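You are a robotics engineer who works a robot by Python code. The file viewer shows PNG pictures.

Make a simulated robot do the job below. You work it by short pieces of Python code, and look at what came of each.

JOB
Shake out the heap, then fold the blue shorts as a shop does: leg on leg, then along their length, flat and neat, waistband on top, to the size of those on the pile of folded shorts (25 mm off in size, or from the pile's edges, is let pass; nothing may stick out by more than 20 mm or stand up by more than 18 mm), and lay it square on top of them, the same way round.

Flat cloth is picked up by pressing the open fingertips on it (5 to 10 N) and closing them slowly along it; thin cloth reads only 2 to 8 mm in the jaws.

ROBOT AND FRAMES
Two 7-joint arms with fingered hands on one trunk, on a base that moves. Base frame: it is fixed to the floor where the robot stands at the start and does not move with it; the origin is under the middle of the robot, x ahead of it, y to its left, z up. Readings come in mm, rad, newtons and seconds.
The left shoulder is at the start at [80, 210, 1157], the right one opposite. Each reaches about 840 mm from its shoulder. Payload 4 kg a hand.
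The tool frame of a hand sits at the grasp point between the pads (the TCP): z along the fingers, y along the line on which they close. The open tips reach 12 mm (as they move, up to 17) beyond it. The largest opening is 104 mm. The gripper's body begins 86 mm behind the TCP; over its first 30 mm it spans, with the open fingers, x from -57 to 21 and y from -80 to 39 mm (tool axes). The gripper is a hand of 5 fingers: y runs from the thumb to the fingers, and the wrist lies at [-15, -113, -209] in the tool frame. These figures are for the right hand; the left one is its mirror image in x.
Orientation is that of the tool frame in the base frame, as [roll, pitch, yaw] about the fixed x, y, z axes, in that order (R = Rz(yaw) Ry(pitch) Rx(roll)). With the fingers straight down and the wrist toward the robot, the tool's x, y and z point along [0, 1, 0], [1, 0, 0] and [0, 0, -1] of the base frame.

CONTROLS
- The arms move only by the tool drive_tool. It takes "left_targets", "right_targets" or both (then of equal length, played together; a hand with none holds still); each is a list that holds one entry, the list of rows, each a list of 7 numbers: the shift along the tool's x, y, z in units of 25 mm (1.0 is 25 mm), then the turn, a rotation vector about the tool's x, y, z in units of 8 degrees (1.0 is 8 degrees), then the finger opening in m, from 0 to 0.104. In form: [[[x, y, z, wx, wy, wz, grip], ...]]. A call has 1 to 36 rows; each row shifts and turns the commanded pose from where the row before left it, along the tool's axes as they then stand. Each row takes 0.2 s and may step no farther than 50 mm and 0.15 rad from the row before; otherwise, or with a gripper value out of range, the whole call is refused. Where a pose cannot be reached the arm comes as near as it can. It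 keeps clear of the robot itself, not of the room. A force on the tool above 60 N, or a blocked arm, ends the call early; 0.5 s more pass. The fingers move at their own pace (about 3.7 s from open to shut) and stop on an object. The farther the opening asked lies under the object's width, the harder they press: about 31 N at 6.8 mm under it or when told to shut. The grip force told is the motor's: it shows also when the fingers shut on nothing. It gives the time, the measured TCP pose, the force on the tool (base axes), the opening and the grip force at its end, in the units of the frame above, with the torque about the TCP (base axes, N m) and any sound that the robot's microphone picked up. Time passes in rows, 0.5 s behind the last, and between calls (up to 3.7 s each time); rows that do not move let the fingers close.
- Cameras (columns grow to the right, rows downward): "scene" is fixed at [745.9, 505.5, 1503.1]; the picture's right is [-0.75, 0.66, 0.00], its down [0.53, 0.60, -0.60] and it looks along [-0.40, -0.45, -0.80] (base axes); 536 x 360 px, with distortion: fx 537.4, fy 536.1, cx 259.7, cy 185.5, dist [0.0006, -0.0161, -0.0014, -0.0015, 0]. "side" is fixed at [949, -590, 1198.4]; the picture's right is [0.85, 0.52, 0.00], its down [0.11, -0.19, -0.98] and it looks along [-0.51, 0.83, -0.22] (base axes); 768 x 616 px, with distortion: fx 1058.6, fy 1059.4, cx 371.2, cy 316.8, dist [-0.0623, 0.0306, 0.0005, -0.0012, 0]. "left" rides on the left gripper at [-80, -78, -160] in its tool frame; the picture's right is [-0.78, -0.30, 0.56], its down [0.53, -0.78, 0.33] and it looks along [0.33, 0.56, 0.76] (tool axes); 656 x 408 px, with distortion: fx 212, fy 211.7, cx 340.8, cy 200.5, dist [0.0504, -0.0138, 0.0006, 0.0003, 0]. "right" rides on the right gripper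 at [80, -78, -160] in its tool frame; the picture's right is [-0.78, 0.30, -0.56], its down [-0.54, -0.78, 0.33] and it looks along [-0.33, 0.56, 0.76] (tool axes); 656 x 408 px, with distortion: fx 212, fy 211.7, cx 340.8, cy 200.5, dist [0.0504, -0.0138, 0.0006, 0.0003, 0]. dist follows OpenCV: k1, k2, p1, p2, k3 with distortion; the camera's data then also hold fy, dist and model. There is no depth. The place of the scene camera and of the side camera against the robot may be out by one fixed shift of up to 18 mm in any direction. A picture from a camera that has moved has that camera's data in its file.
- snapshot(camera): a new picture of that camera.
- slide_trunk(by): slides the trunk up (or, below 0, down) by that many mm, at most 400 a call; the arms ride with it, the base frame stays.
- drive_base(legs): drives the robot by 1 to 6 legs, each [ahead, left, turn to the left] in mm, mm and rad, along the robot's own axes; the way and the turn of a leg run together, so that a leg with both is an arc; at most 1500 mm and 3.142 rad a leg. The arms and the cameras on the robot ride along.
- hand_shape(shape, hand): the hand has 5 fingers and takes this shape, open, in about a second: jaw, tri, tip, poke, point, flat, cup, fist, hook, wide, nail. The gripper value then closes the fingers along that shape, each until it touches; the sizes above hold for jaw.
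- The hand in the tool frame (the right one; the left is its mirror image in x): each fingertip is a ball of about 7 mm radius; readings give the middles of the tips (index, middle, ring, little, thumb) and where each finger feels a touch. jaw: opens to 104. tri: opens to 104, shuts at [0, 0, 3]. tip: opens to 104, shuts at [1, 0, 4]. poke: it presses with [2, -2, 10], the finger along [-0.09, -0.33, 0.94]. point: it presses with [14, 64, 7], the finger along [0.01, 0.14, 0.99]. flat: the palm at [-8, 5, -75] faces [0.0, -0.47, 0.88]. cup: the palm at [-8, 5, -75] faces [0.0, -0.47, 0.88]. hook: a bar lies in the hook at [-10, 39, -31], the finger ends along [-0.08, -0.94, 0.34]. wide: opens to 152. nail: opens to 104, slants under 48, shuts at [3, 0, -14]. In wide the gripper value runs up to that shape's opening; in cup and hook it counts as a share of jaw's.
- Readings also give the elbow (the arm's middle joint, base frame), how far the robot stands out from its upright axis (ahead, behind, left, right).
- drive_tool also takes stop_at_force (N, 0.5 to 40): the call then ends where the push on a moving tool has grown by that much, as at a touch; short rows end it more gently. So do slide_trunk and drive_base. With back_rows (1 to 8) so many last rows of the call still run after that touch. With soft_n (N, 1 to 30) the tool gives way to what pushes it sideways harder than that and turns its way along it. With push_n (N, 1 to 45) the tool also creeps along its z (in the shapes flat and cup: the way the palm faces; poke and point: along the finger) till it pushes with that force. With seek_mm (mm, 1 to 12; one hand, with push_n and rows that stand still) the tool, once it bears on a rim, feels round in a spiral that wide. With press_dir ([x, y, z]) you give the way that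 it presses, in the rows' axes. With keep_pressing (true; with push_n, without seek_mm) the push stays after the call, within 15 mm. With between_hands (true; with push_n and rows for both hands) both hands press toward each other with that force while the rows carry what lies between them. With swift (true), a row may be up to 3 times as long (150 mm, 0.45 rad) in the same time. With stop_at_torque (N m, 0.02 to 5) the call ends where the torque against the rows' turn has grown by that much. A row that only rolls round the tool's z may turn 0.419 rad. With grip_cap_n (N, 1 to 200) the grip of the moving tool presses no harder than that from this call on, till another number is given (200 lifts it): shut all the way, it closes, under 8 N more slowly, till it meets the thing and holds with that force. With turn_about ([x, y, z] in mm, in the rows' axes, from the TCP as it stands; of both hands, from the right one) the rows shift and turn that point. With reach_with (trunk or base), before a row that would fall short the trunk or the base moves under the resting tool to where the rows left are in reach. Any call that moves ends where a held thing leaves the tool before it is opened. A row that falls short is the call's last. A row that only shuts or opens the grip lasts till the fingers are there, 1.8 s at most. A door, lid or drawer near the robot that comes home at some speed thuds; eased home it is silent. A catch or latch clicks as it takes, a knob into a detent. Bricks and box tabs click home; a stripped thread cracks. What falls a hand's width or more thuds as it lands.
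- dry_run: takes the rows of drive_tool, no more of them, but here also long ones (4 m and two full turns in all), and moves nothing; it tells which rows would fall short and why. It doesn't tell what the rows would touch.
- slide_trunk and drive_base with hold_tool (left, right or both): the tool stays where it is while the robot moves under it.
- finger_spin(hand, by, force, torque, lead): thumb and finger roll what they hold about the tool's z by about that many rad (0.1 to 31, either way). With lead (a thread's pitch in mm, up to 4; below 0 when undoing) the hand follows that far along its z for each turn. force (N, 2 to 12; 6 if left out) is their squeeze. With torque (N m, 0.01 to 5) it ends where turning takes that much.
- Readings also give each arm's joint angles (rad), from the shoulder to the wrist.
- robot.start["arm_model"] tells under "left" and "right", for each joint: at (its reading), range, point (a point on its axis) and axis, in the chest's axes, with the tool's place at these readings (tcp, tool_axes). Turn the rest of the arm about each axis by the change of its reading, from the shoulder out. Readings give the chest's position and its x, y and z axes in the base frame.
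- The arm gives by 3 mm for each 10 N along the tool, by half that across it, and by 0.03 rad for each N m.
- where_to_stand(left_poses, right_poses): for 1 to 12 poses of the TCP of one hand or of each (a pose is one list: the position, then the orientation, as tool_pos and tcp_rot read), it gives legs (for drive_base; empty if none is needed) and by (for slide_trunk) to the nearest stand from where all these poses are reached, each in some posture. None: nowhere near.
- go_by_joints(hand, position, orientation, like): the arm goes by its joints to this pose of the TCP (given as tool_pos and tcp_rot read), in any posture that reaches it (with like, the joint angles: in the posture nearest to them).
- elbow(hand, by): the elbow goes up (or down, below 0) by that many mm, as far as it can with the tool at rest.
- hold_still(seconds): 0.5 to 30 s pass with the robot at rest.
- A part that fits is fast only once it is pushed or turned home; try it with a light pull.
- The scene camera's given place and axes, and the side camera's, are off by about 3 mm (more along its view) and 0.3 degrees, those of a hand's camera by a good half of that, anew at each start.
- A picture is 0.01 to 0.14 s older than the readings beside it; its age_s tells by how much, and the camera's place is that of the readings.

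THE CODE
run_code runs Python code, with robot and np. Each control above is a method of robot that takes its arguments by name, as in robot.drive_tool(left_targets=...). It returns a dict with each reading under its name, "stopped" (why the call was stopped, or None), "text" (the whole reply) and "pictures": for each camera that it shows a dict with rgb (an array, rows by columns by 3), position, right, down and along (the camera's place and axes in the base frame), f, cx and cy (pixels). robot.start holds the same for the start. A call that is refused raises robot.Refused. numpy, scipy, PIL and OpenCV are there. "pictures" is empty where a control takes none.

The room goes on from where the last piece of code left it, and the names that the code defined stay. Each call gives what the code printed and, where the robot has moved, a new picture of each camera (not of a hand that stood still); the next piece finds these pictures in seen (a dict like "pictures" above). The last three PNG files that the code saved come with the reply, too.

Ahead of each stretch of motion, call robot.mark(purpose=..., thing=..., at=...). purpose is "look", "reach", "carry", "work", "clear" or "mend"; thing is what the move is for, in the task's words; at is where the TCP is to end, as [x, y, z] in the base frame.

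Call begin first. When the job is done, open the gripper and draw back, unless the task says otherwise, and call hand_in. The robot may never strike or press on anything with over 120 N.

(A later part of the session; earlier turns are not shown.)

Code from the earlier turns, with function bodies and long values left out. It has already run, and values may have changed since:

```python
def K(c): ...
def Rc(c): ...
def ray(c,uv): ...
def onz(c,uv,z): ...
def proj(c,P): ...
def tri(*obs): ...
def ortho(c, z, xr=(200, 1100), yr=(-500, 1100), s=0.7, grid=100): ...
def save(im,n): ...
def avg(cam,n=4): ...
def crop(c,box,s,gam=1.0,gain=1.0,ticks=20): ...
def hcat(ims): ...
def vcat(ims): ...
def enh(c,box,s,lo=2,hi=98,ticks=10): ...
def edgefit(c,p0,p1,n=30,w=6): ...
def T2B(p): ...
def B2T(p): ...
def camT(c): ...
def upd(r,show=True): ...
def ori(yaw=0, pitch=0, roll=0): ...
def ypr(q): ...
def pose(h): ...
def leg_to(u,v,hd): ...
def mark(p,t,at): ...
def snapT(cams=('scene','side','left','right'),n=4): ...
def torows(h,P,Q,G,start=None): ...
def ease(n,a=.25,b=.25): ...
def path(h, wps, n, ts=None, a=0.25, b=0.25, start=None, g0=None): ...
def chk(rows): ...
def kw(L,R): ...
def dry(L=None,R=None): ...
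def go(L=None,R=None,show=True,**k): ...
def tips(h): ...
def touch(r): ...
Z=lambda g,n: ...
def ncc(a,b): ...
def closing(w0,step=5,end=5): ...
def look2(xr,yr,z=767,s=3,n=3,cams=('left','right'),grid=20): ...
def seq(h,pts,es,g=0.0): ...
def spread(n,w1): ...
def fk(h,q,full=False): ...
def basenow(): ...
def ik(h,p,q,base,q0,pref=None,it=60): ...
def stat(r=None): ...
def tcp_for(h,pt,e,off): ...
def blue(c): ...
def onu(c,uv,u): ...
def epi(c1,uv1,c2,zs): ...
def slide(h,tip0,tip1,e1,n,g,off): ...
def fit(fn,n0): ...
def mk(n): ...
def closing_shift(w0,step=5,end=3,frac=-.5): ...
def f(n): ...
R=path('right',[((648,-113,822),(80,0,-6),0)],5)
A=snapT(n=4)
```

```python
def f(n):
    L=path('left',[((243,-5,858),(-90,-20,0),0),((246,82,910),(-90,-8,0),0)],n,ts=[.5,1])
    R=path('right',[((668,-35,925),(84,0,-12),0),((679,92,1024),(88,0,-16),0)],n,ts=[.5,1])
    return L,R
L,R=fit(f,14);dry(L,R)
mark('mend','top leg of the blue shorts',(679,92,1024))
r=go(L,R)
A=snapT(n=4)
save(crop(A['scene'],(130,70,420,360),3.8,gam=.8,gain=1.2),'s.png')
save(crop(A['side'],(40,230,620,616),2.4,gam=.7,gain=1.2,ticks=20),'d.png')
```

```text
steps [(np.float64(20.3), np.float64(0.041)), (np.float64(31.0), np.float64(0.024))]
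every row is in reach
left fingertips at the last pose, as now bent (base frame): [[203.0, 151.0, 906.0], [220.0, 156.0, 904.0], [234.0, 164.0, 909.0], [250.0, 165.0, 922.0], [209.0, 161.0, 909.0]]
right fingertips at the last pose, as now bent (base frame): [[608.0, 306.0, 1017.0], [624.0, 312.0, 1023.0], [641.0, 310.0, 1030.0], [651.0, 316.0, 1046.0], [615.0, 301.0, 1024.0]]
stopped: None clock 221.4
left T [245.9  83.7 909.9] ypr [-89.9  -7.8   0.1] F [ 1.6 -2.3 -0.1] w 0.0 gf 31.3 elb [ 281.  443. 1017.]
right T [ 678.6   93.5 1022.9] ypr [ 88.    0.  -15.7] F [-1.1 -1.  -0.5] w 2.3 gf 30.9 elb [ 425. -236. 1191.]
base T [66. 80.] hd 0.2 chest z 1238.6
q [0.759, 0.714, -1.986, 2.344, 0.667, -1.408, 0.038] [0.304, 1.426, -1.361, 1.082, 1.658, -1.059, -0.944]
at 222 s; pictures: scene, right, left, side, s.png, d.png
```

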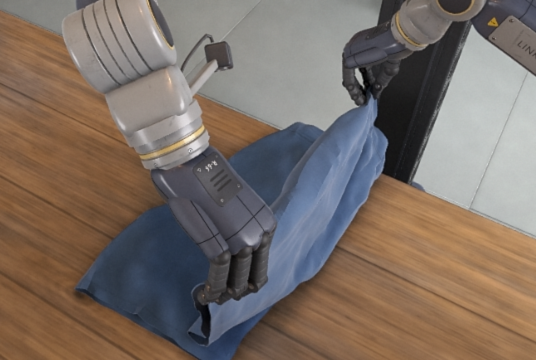

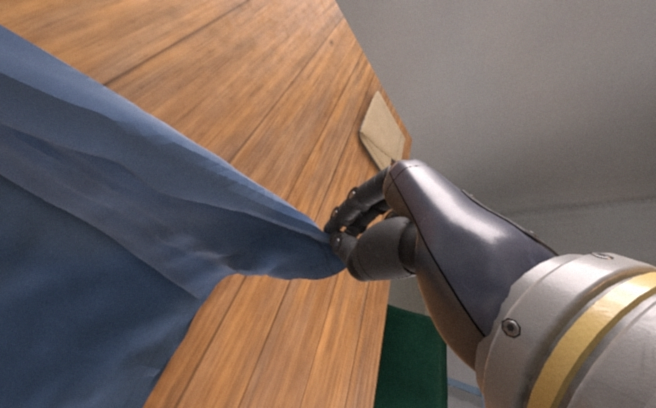

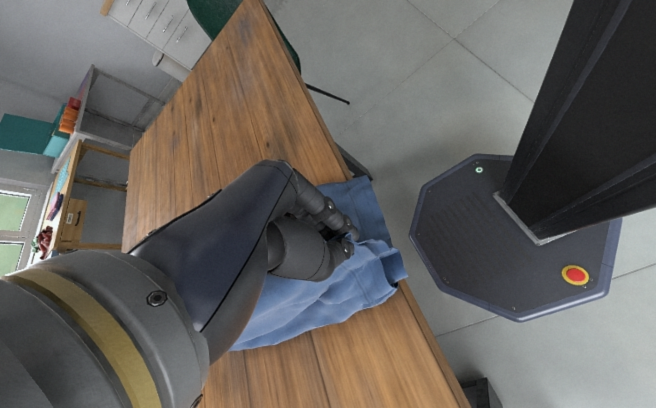

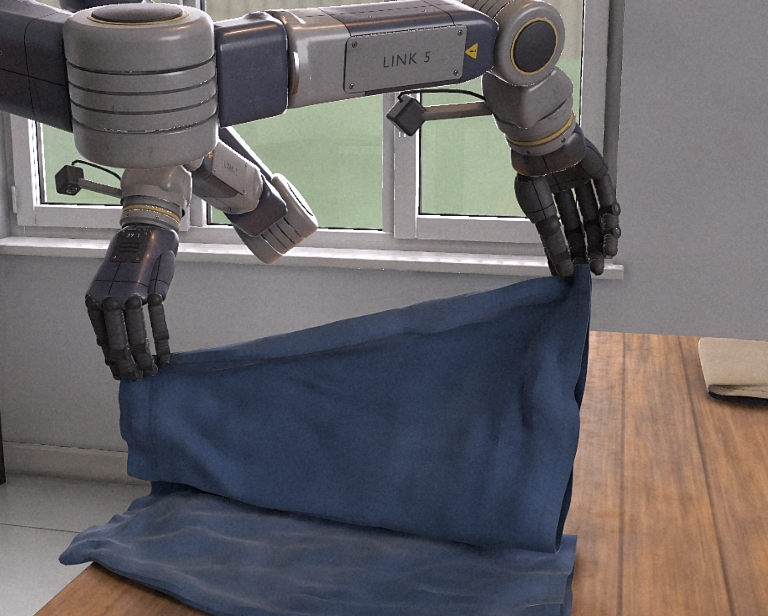

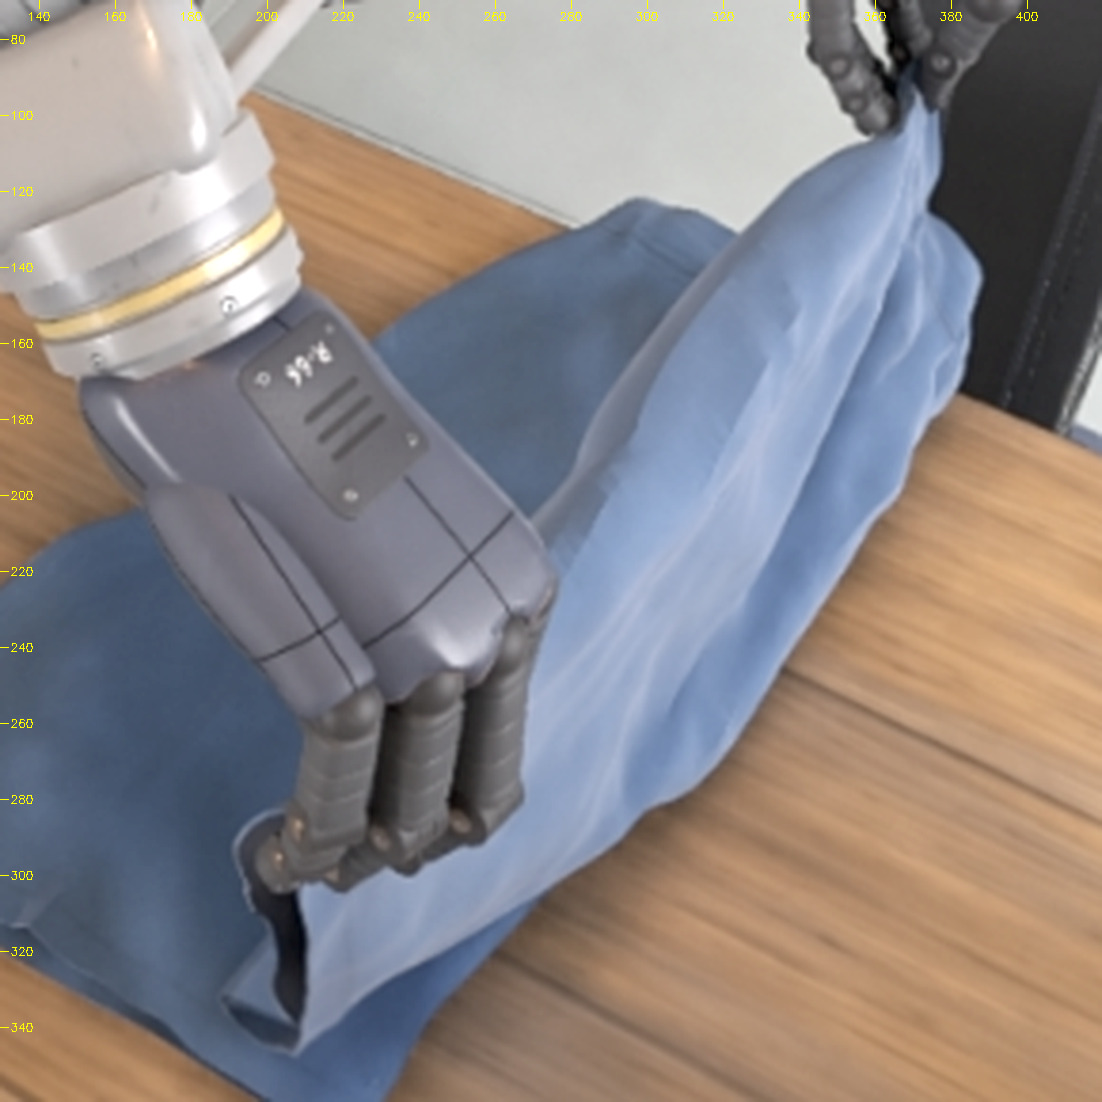

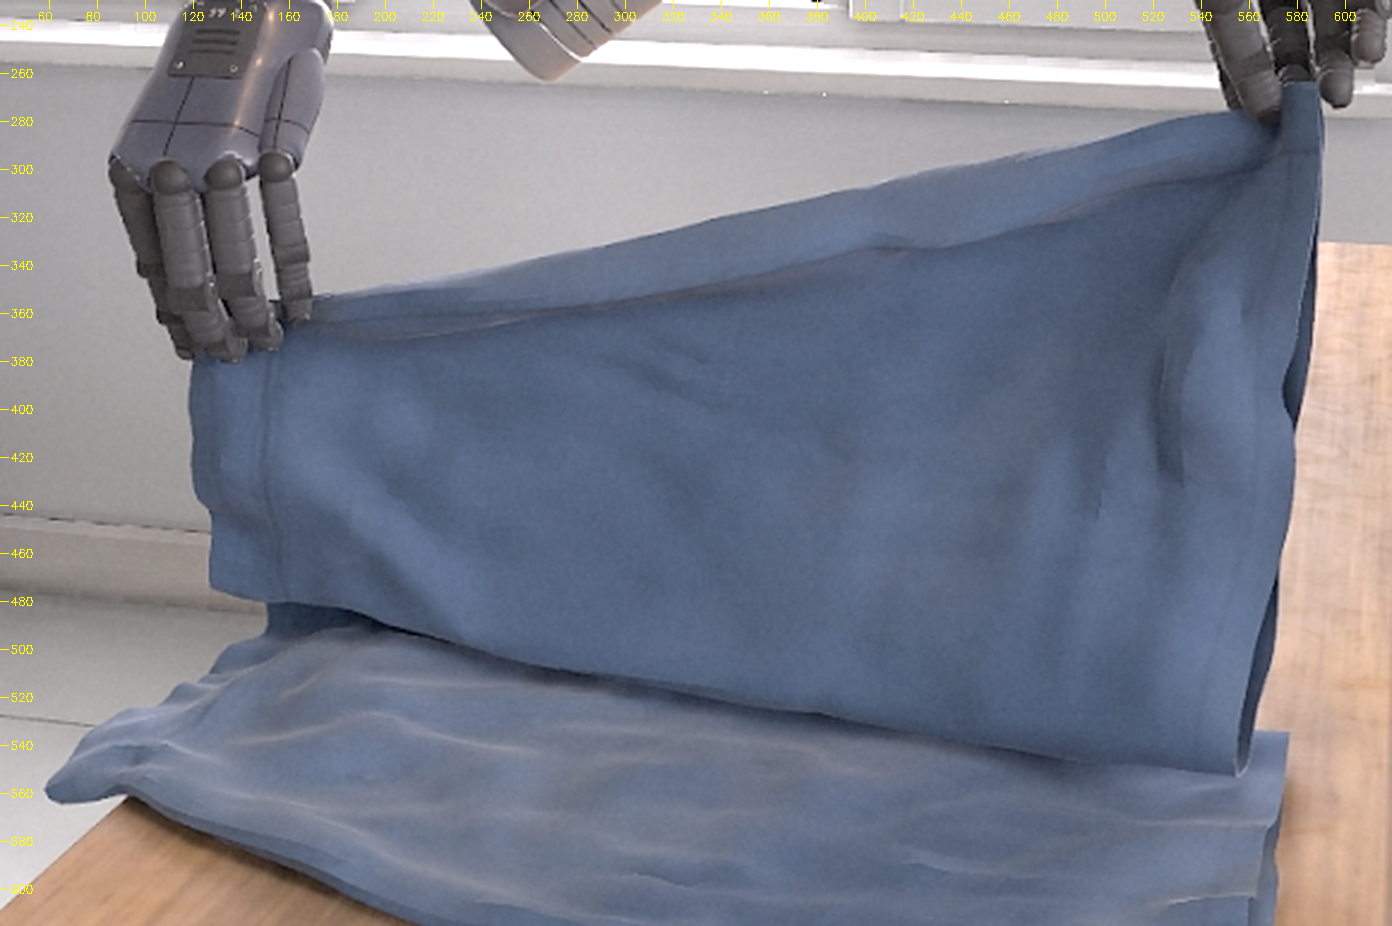

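```python
S=A['scene']
print(tri((A['side'],(557,553)),(S,(189,333))))
for z in (772,785,800):print(z,onz(S,(189,333),z).round(0),onz(S,(207,346),z).round(0),onz(S,(300,284),z).round(0))
save(crop(A['right'],(120,180,380,408),4,gam=.8,gain=1.6,ticks=20),'h.png')
for P in ([680,30,775],[683,58,785],[697,92,768]):print(P,proj(A['right'],np.array([P],float)).round(0))
```

```text
(array([677.4,  24.8, 791.2]), [0.7, 0.7])
772 [672.  19. 772.] [674.  51. 772.] [525. 118. 772.]
785 [675.  23. 785.] [678.  55. 785.] [532. 121. 785.]
800 [679.  28. 800.] [682.  59. 800.] [539. 123. 800.]
[680, 30, 775] [[201. 290.]]
[683, 58, 785] [[217. 272.]]
[697, 92, 768] [[233. 255.]]
at 222 s; pictures: h.png
```

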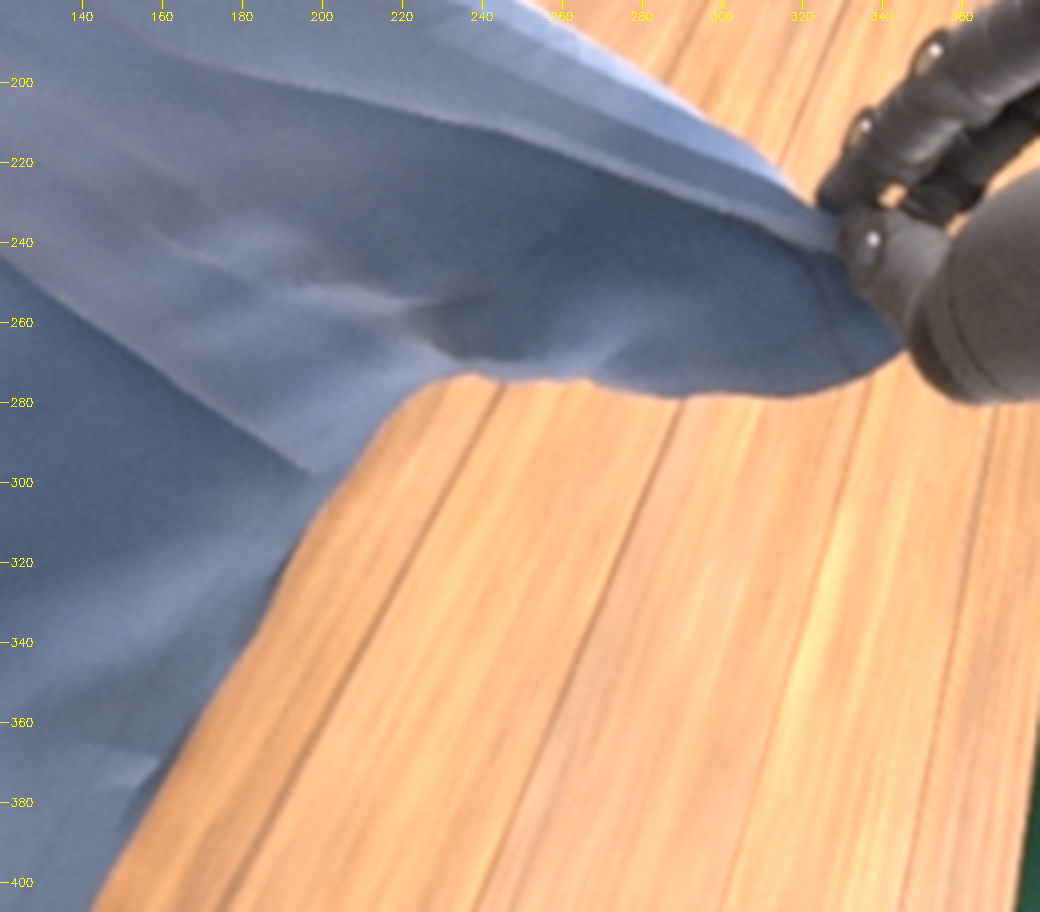

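```python
def f(n):
    L=path('left',[((246,100,920),(-90,-6,0),0)],n)
    R=path('right',[((674,122,1044),(88,0,-16),0)],n)
    return L,R
L,R=fit(f,4)
mark('mend','top leg of the blue shorts',(674,122,1044))
r=go(L,R)
A=snapT(n=4)
save(crop(A['scene'],(130,70,420,360),3.8,gam=.8,gain=1.2),'s.png')
save(crop(A['side'],(40,230,620,616),2.4,gam=.7,gain=1.2,ticks=20),'d.png')
```

```text
stopped: None clock 223.2
left T [245.9 100.1 920.3] ypr [-89.9  -6.3  -0.1] F [ 1.4 -1.4 -1.2] w 0.0 gf 31.0 elb [ 272.  469. 1031.]
right T [ 674.3  122.2 1043.4] ypr [ 88.   -0.2 -16.3] F [-1.7 -1.9  0.2] w 2.3 gf 31.3 elb [ 433. -218. 1203.]
base T [66. 80.] hd 0.2 chest z 1238.6
q [0.874, 0.777, -2.023, 2.403, 0.726, -1.363, 0.0] [0.237, 1.468, -1.347, 1.073, 1.635, -1.068, -0.871]
at 223 s; pictures: scene, right, left, side, s.png, d.png
```

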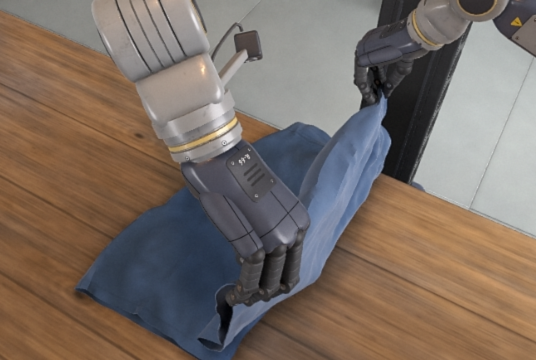

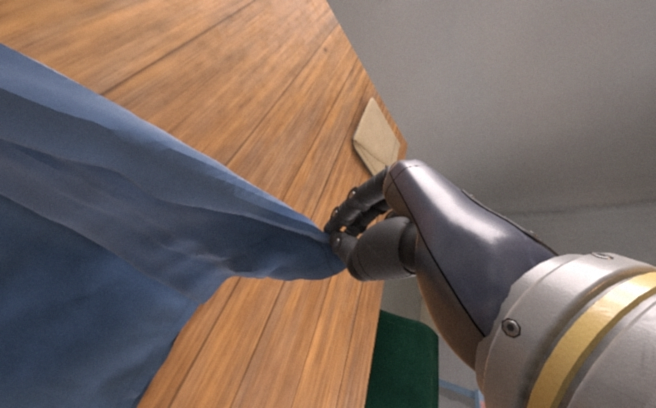

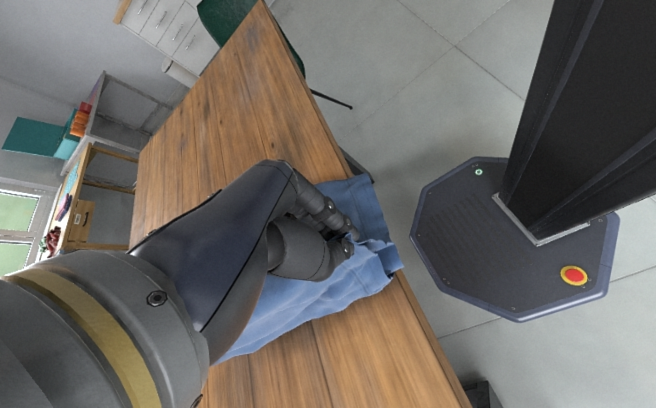

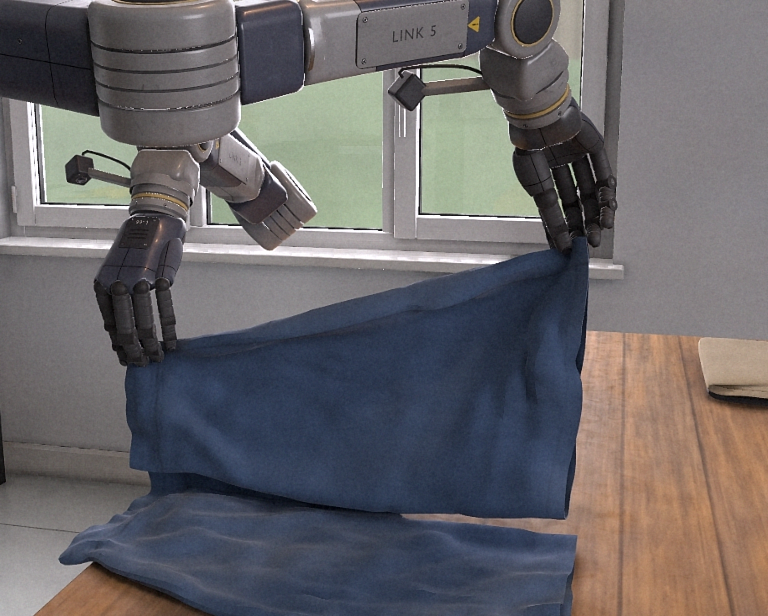

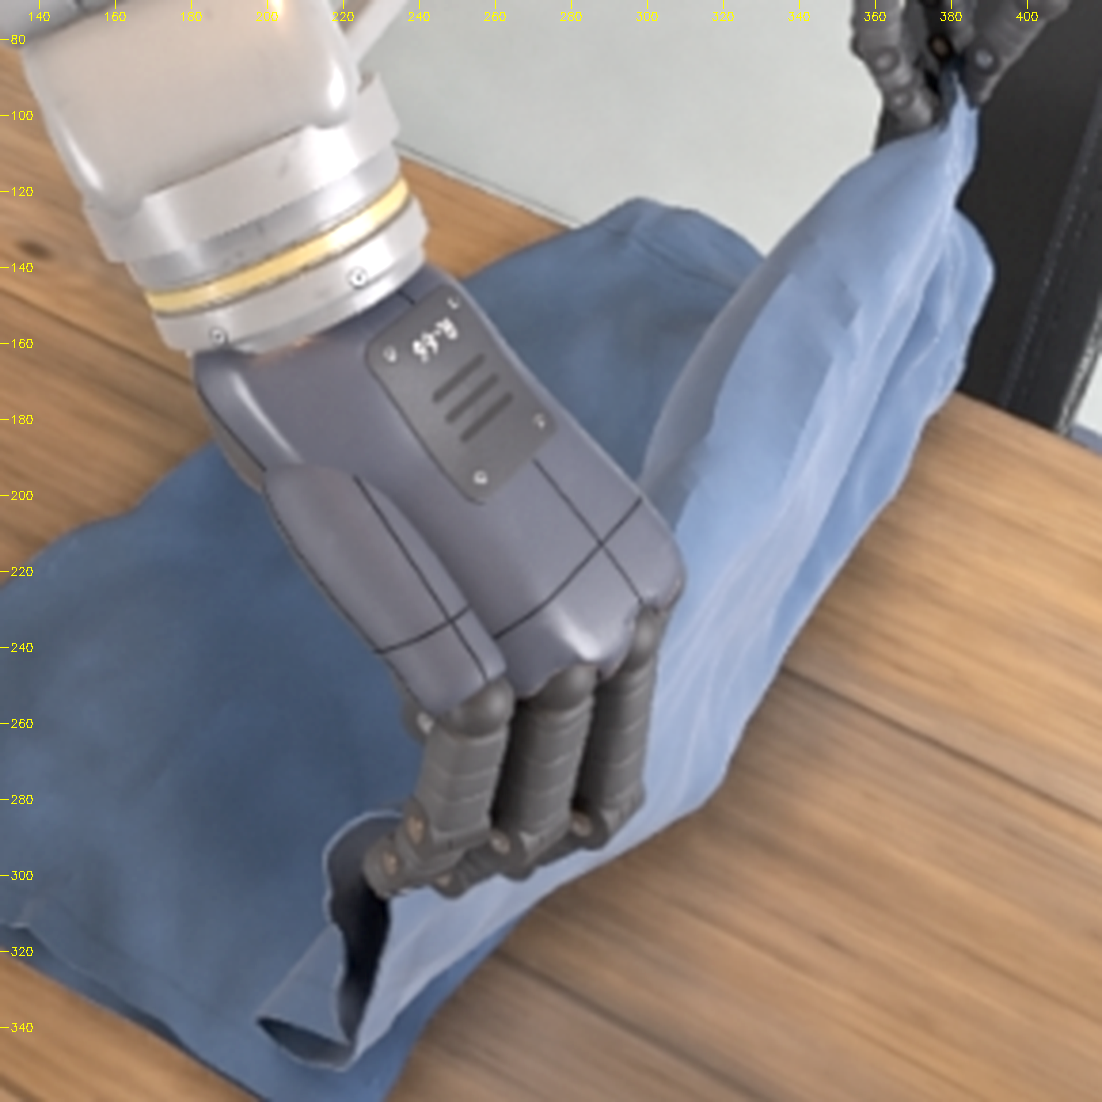

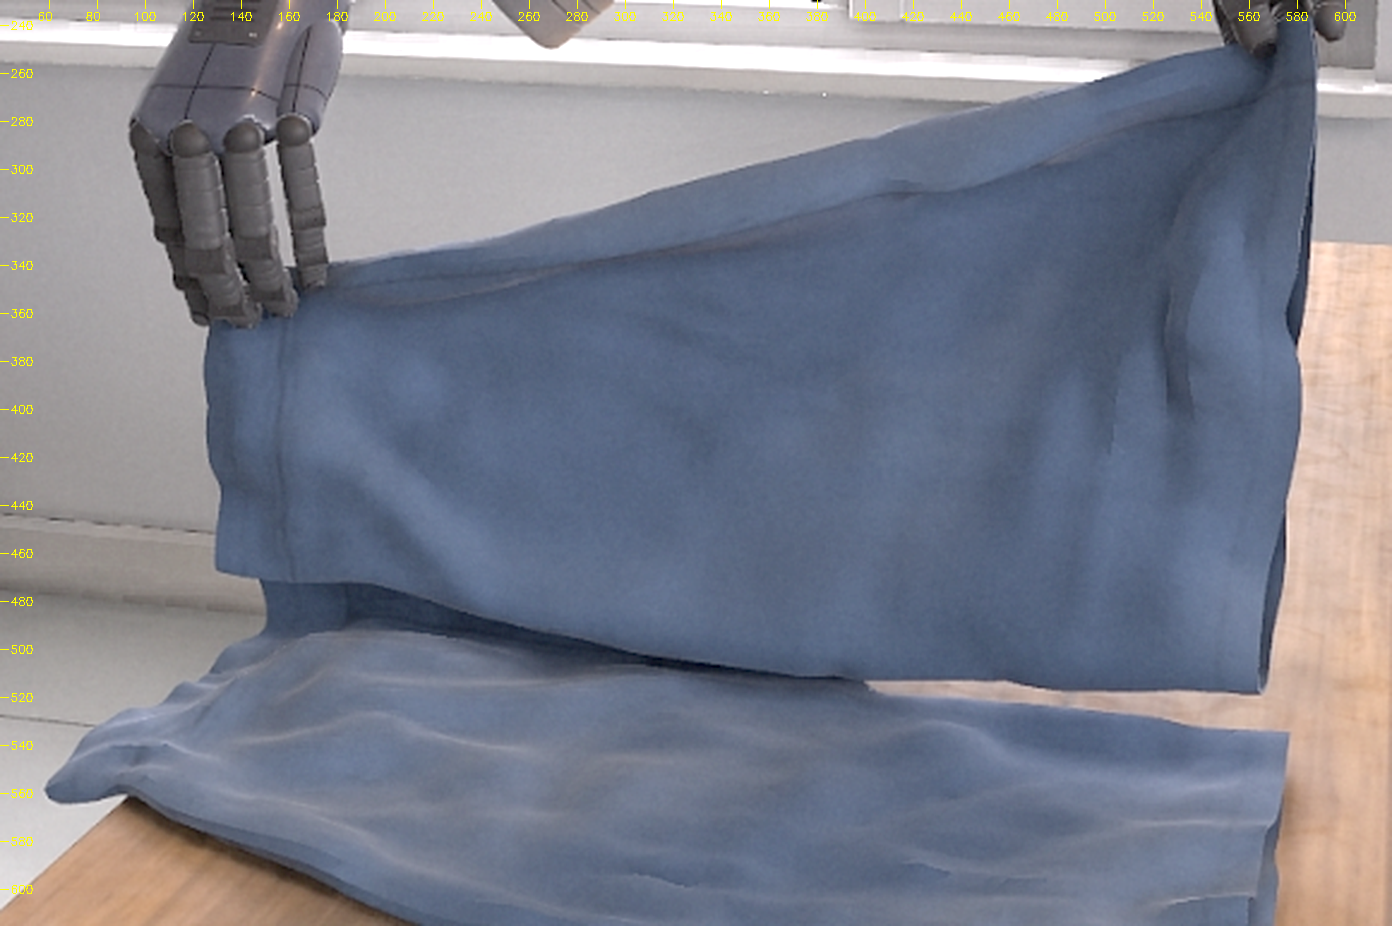

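```python
def f(n):
    ts=[.10,.22,.36,.62,.86,1]
    L=path('left',[((246,98,910),(-90,-6,0),0),((246,80,905),(-90,-8,0),0),((246,55,896),(-90,-12,0),0),((245,10,870),(-90,-19,0),0),((242,-25,828),(-90,-25,0),0),((238,-42,793),(-90,-28,0),0)],n,ts=ts)
    R=path('right',[((680,130,1014),(88,0,-16),0),((683,92,1003),(87,1,-15),0),((684,48,980),(86,2,-14),0),((684,-30,912),(83,5,-13),0),((682,-108,838),(80,8,-12),0),((679,-146,798),(78,10,-12),0)],n,ts=ts)
    return L,R
L,R=fit(f,21);dry(L,R)
mark('work','fold blue shorts leg on leg',(679,-146,798))
r=go(L,R)
A=snapT(n=4)
save(crop(A['scene'],(50,70,400,360),3.8,gam=.8,gain=1.2),'s.png')
save(hcat([ortho(A[k],778,xr=(180,760),yr=(-220,220),s=1.5,grid=50) for k in ['scene','right','left']]),'o.png')
```

```text
steps [(np.float64(15.3), np.float64(0.034)), (np.float64(29.3), np.float64(0.02))]
every row is in reach
left fingertips at the last pose, as now bent (base frame): [[234.0, 30.0, 788.0], [251.0, 36.0, 787.0], [265.0, 41.0, 792.0], [282.0, 39.0, 803.0], [241.0, 39.0, 794.0]]
right fingertips at the last pose, as now bent (base frame): [[684.0, 80.0, 795.0], [701.0, 82.0, 799.0], [718.0, 77.0, 805.0], [730.0, 78.0, 820.0], [691.0, 74.0, 800.0]]
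stopped: None clock 228.1
left T [237.2 -43.9 793.1] ypr [-90.4 -28.1   0.1] F [ 2.6 -1.3  1.1] w 0.0 gf 31.5 elb [319. 249. 995.]
right T [ 678.5 -147.7  798. ] ypr [ 78.2   9.7 -11.7] F [-3.1  0.7  1.2] w 2.3 gf 31.2 elb [ 329. -294. 1064.]
base T [66. 80.] hd 0.2 chest z 1237.7
q [-0.353, 0.639, -1.405, 1.536, 0.597, -1.487, 0.188] [0.665, 0.972, -1.253, 0.644, 1.854, -1.073, -1.81]
at 228 s; pictures: scene, right, left, side, s.png, o.png
```

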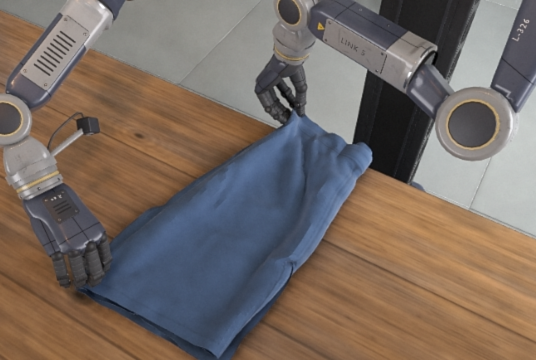

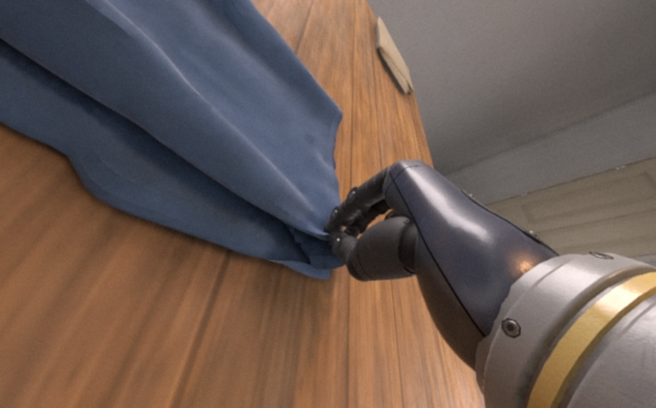

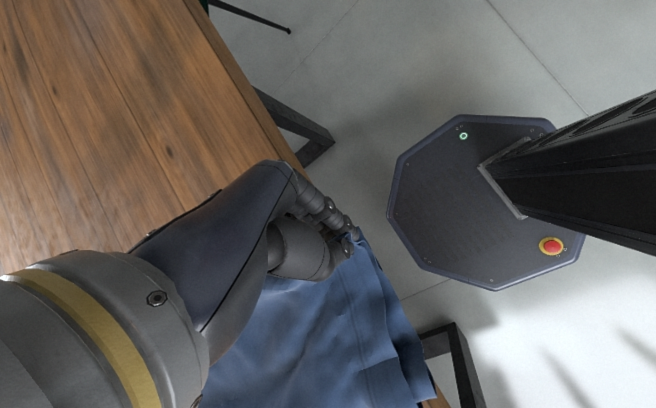

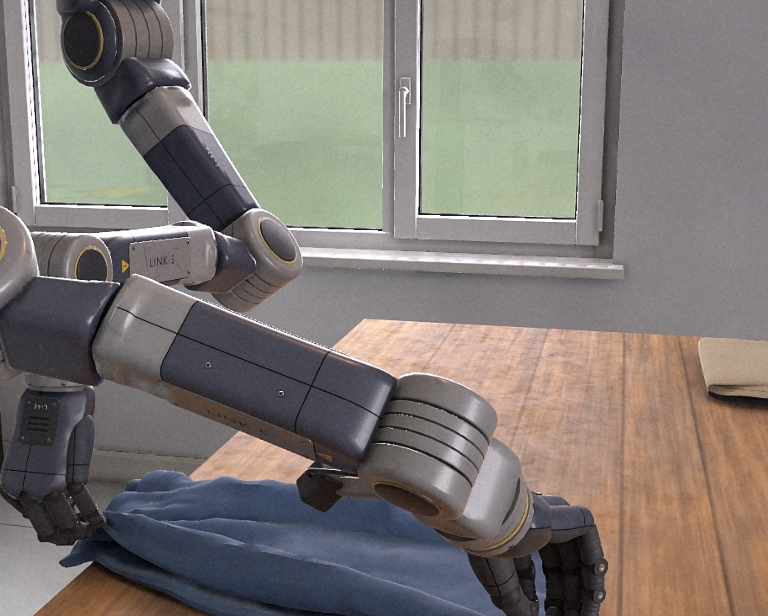

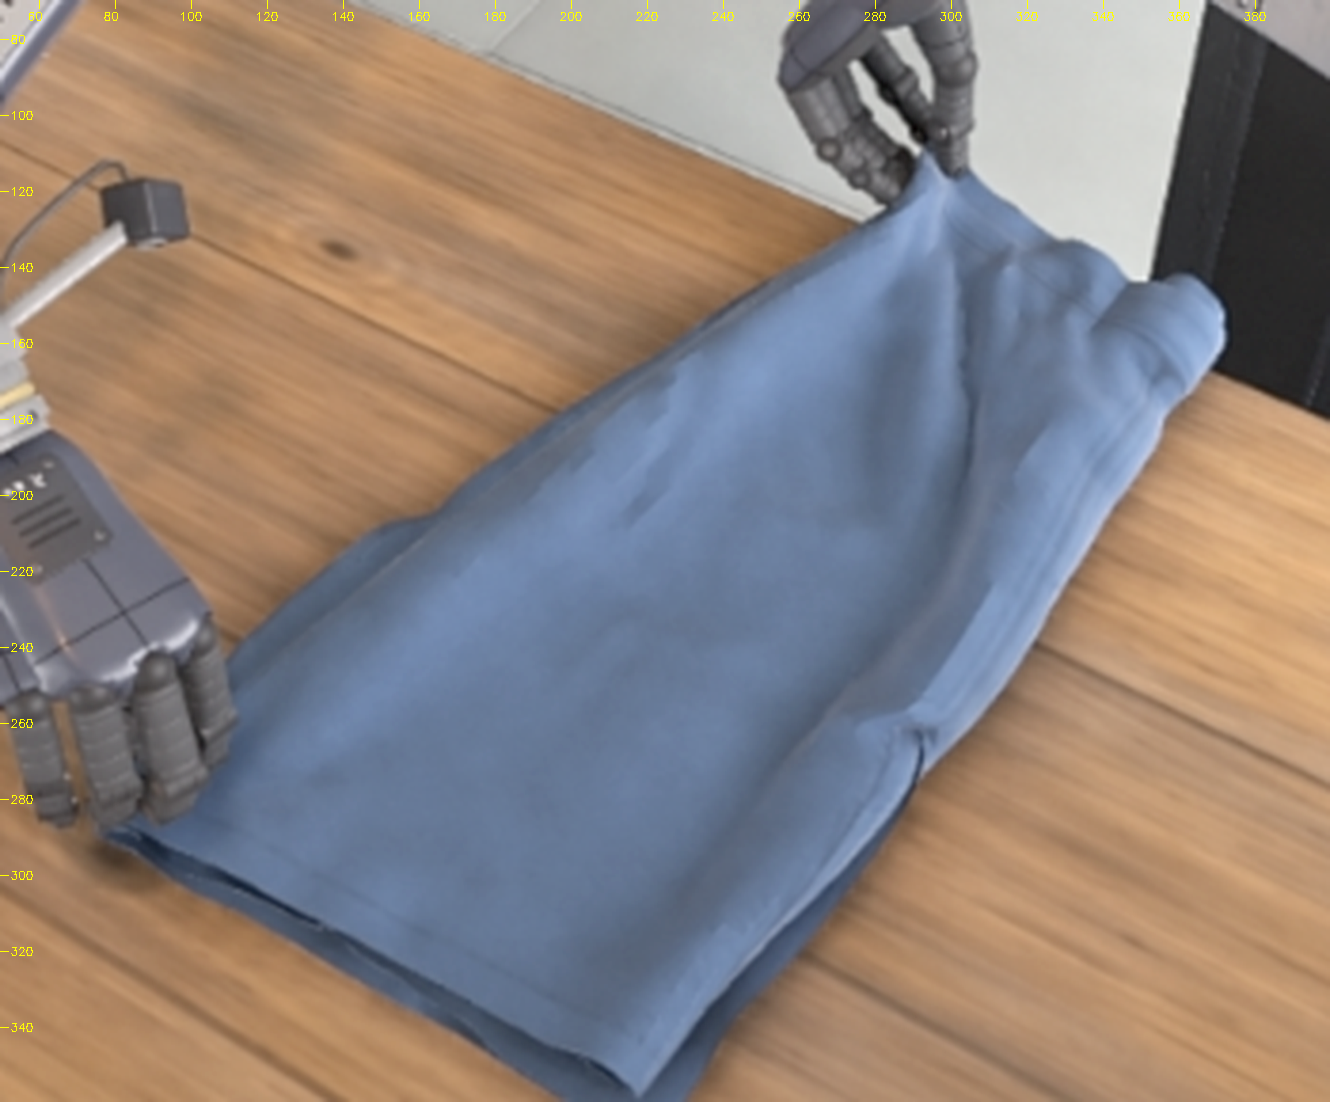

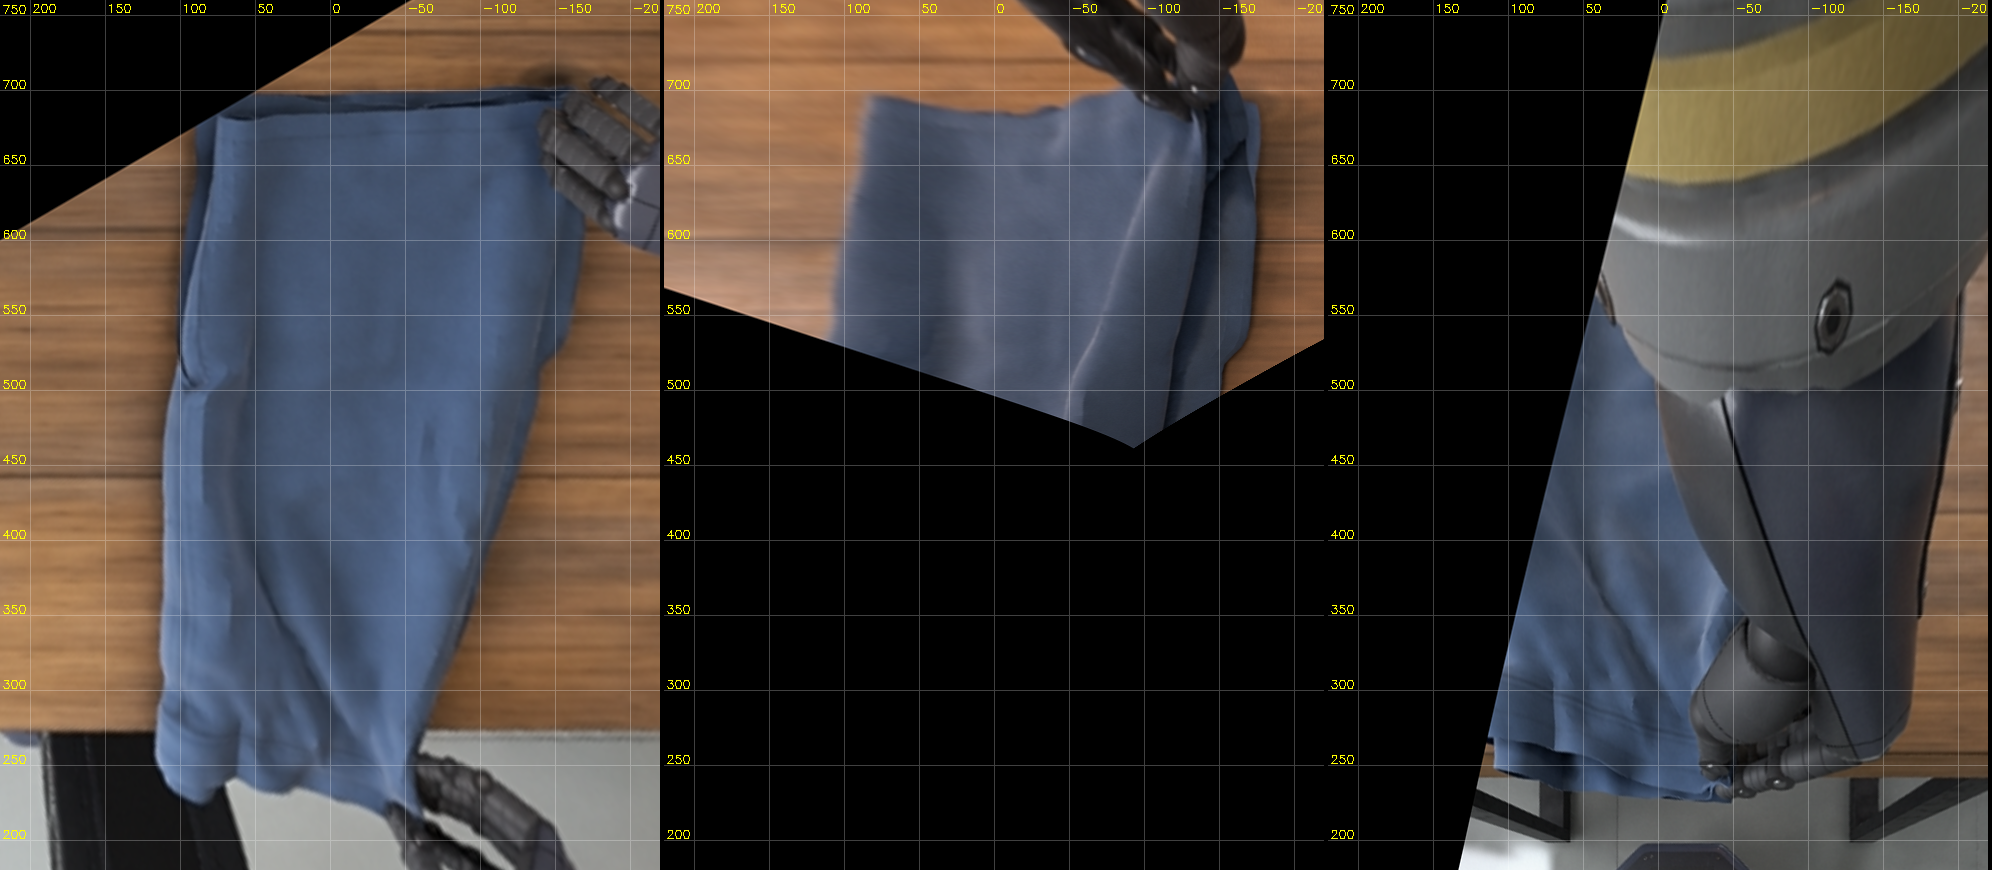

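```python
def f(n):
    L=path('left',[((237,-44,793),(-90,-28,0),26),((234,-62,797),(-90,-28,0),30),((228,-82,822),(-88,-24,0),34),((240,-60,885),(-75,-10,0),50)],n,ts=[.3,.5,.7,1],a=.05)
    R=path('right',[((678.5,-147.7,798),(78,10,-12),26),((679,-150,806),(78,10,-12),30),((674,-150,835),(74,10,-10),34),((650,-135,885),(55,12,-4),50)],n,ts=[.3,.5,.7,1],a=.05)
    return L,R
L,R=fit(f,14);dry(L,R)
mark('clear','blue shorts, leg on leg',(650,-135,885))
r=go(L,R)
A=snapT(n=4)
save(crop(A['scene'],(50,70,400,360),3.8,gam=.8,gain=1.2),'s.png')
save(hcat([ortho(A[k],778,xr=(180,760),yr=(-220,220),s=1.5,grid=50) for k in ['scene','right','left']]),'o.png')
save(crop(A['side'],(40,440,620,616),2.4,gam=.7,gain=1.2,ticks=20),'d.png')
```

```text
steps [(np.float64(18.3), np.float64(0.093)), (np.float64(15.7), np.float64(0.092))]
every row is in reach
left fingertips at the last pose, as now bent (base frame): [[243.0, 14.0, 881.0], [259.0, 23.0, 880.0], [270.0, 33.0, 884.0], [285.0, 40.0, 897.0], [247.0, 25.0, 884.0]]
right fingertips at the last pose, as now bent (base frame): [[656.0, 86.0, 883.0], [673.0, 81.0, 885.0], [687.0, 69.0, 888.0], [700.0, 64.0, 901.0], [660.0, 77.0, 887.0]]
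stopped: None clock 232.2
left T [240.5 -59.  885.3] ypr [-74.8  -9.9  -0.1] F [ 0.3 -1.6 -0.8] w 48.8 gf 0.2 elb [306. 282. 982.]
right T [ 650.6 -134.7  885.1] ypr [54.9 12.4 -4.1] F [-0.8 -2.2 -0.3] w 49.9 gf 0.0 elb [ 271. -350. 1076.]
base T [66. 80.] hd 0.2 chest z 1237.7
q [-0.185, 0.565, -1.391, 1.92, 0.387, -1.534, 0.452] [0.984, 1.009, -1.438, 1.246, 1.637, -0.859, -0.991]
at 232 s; pictures: scene, right, left, side, s.png, o.png, d.png
```

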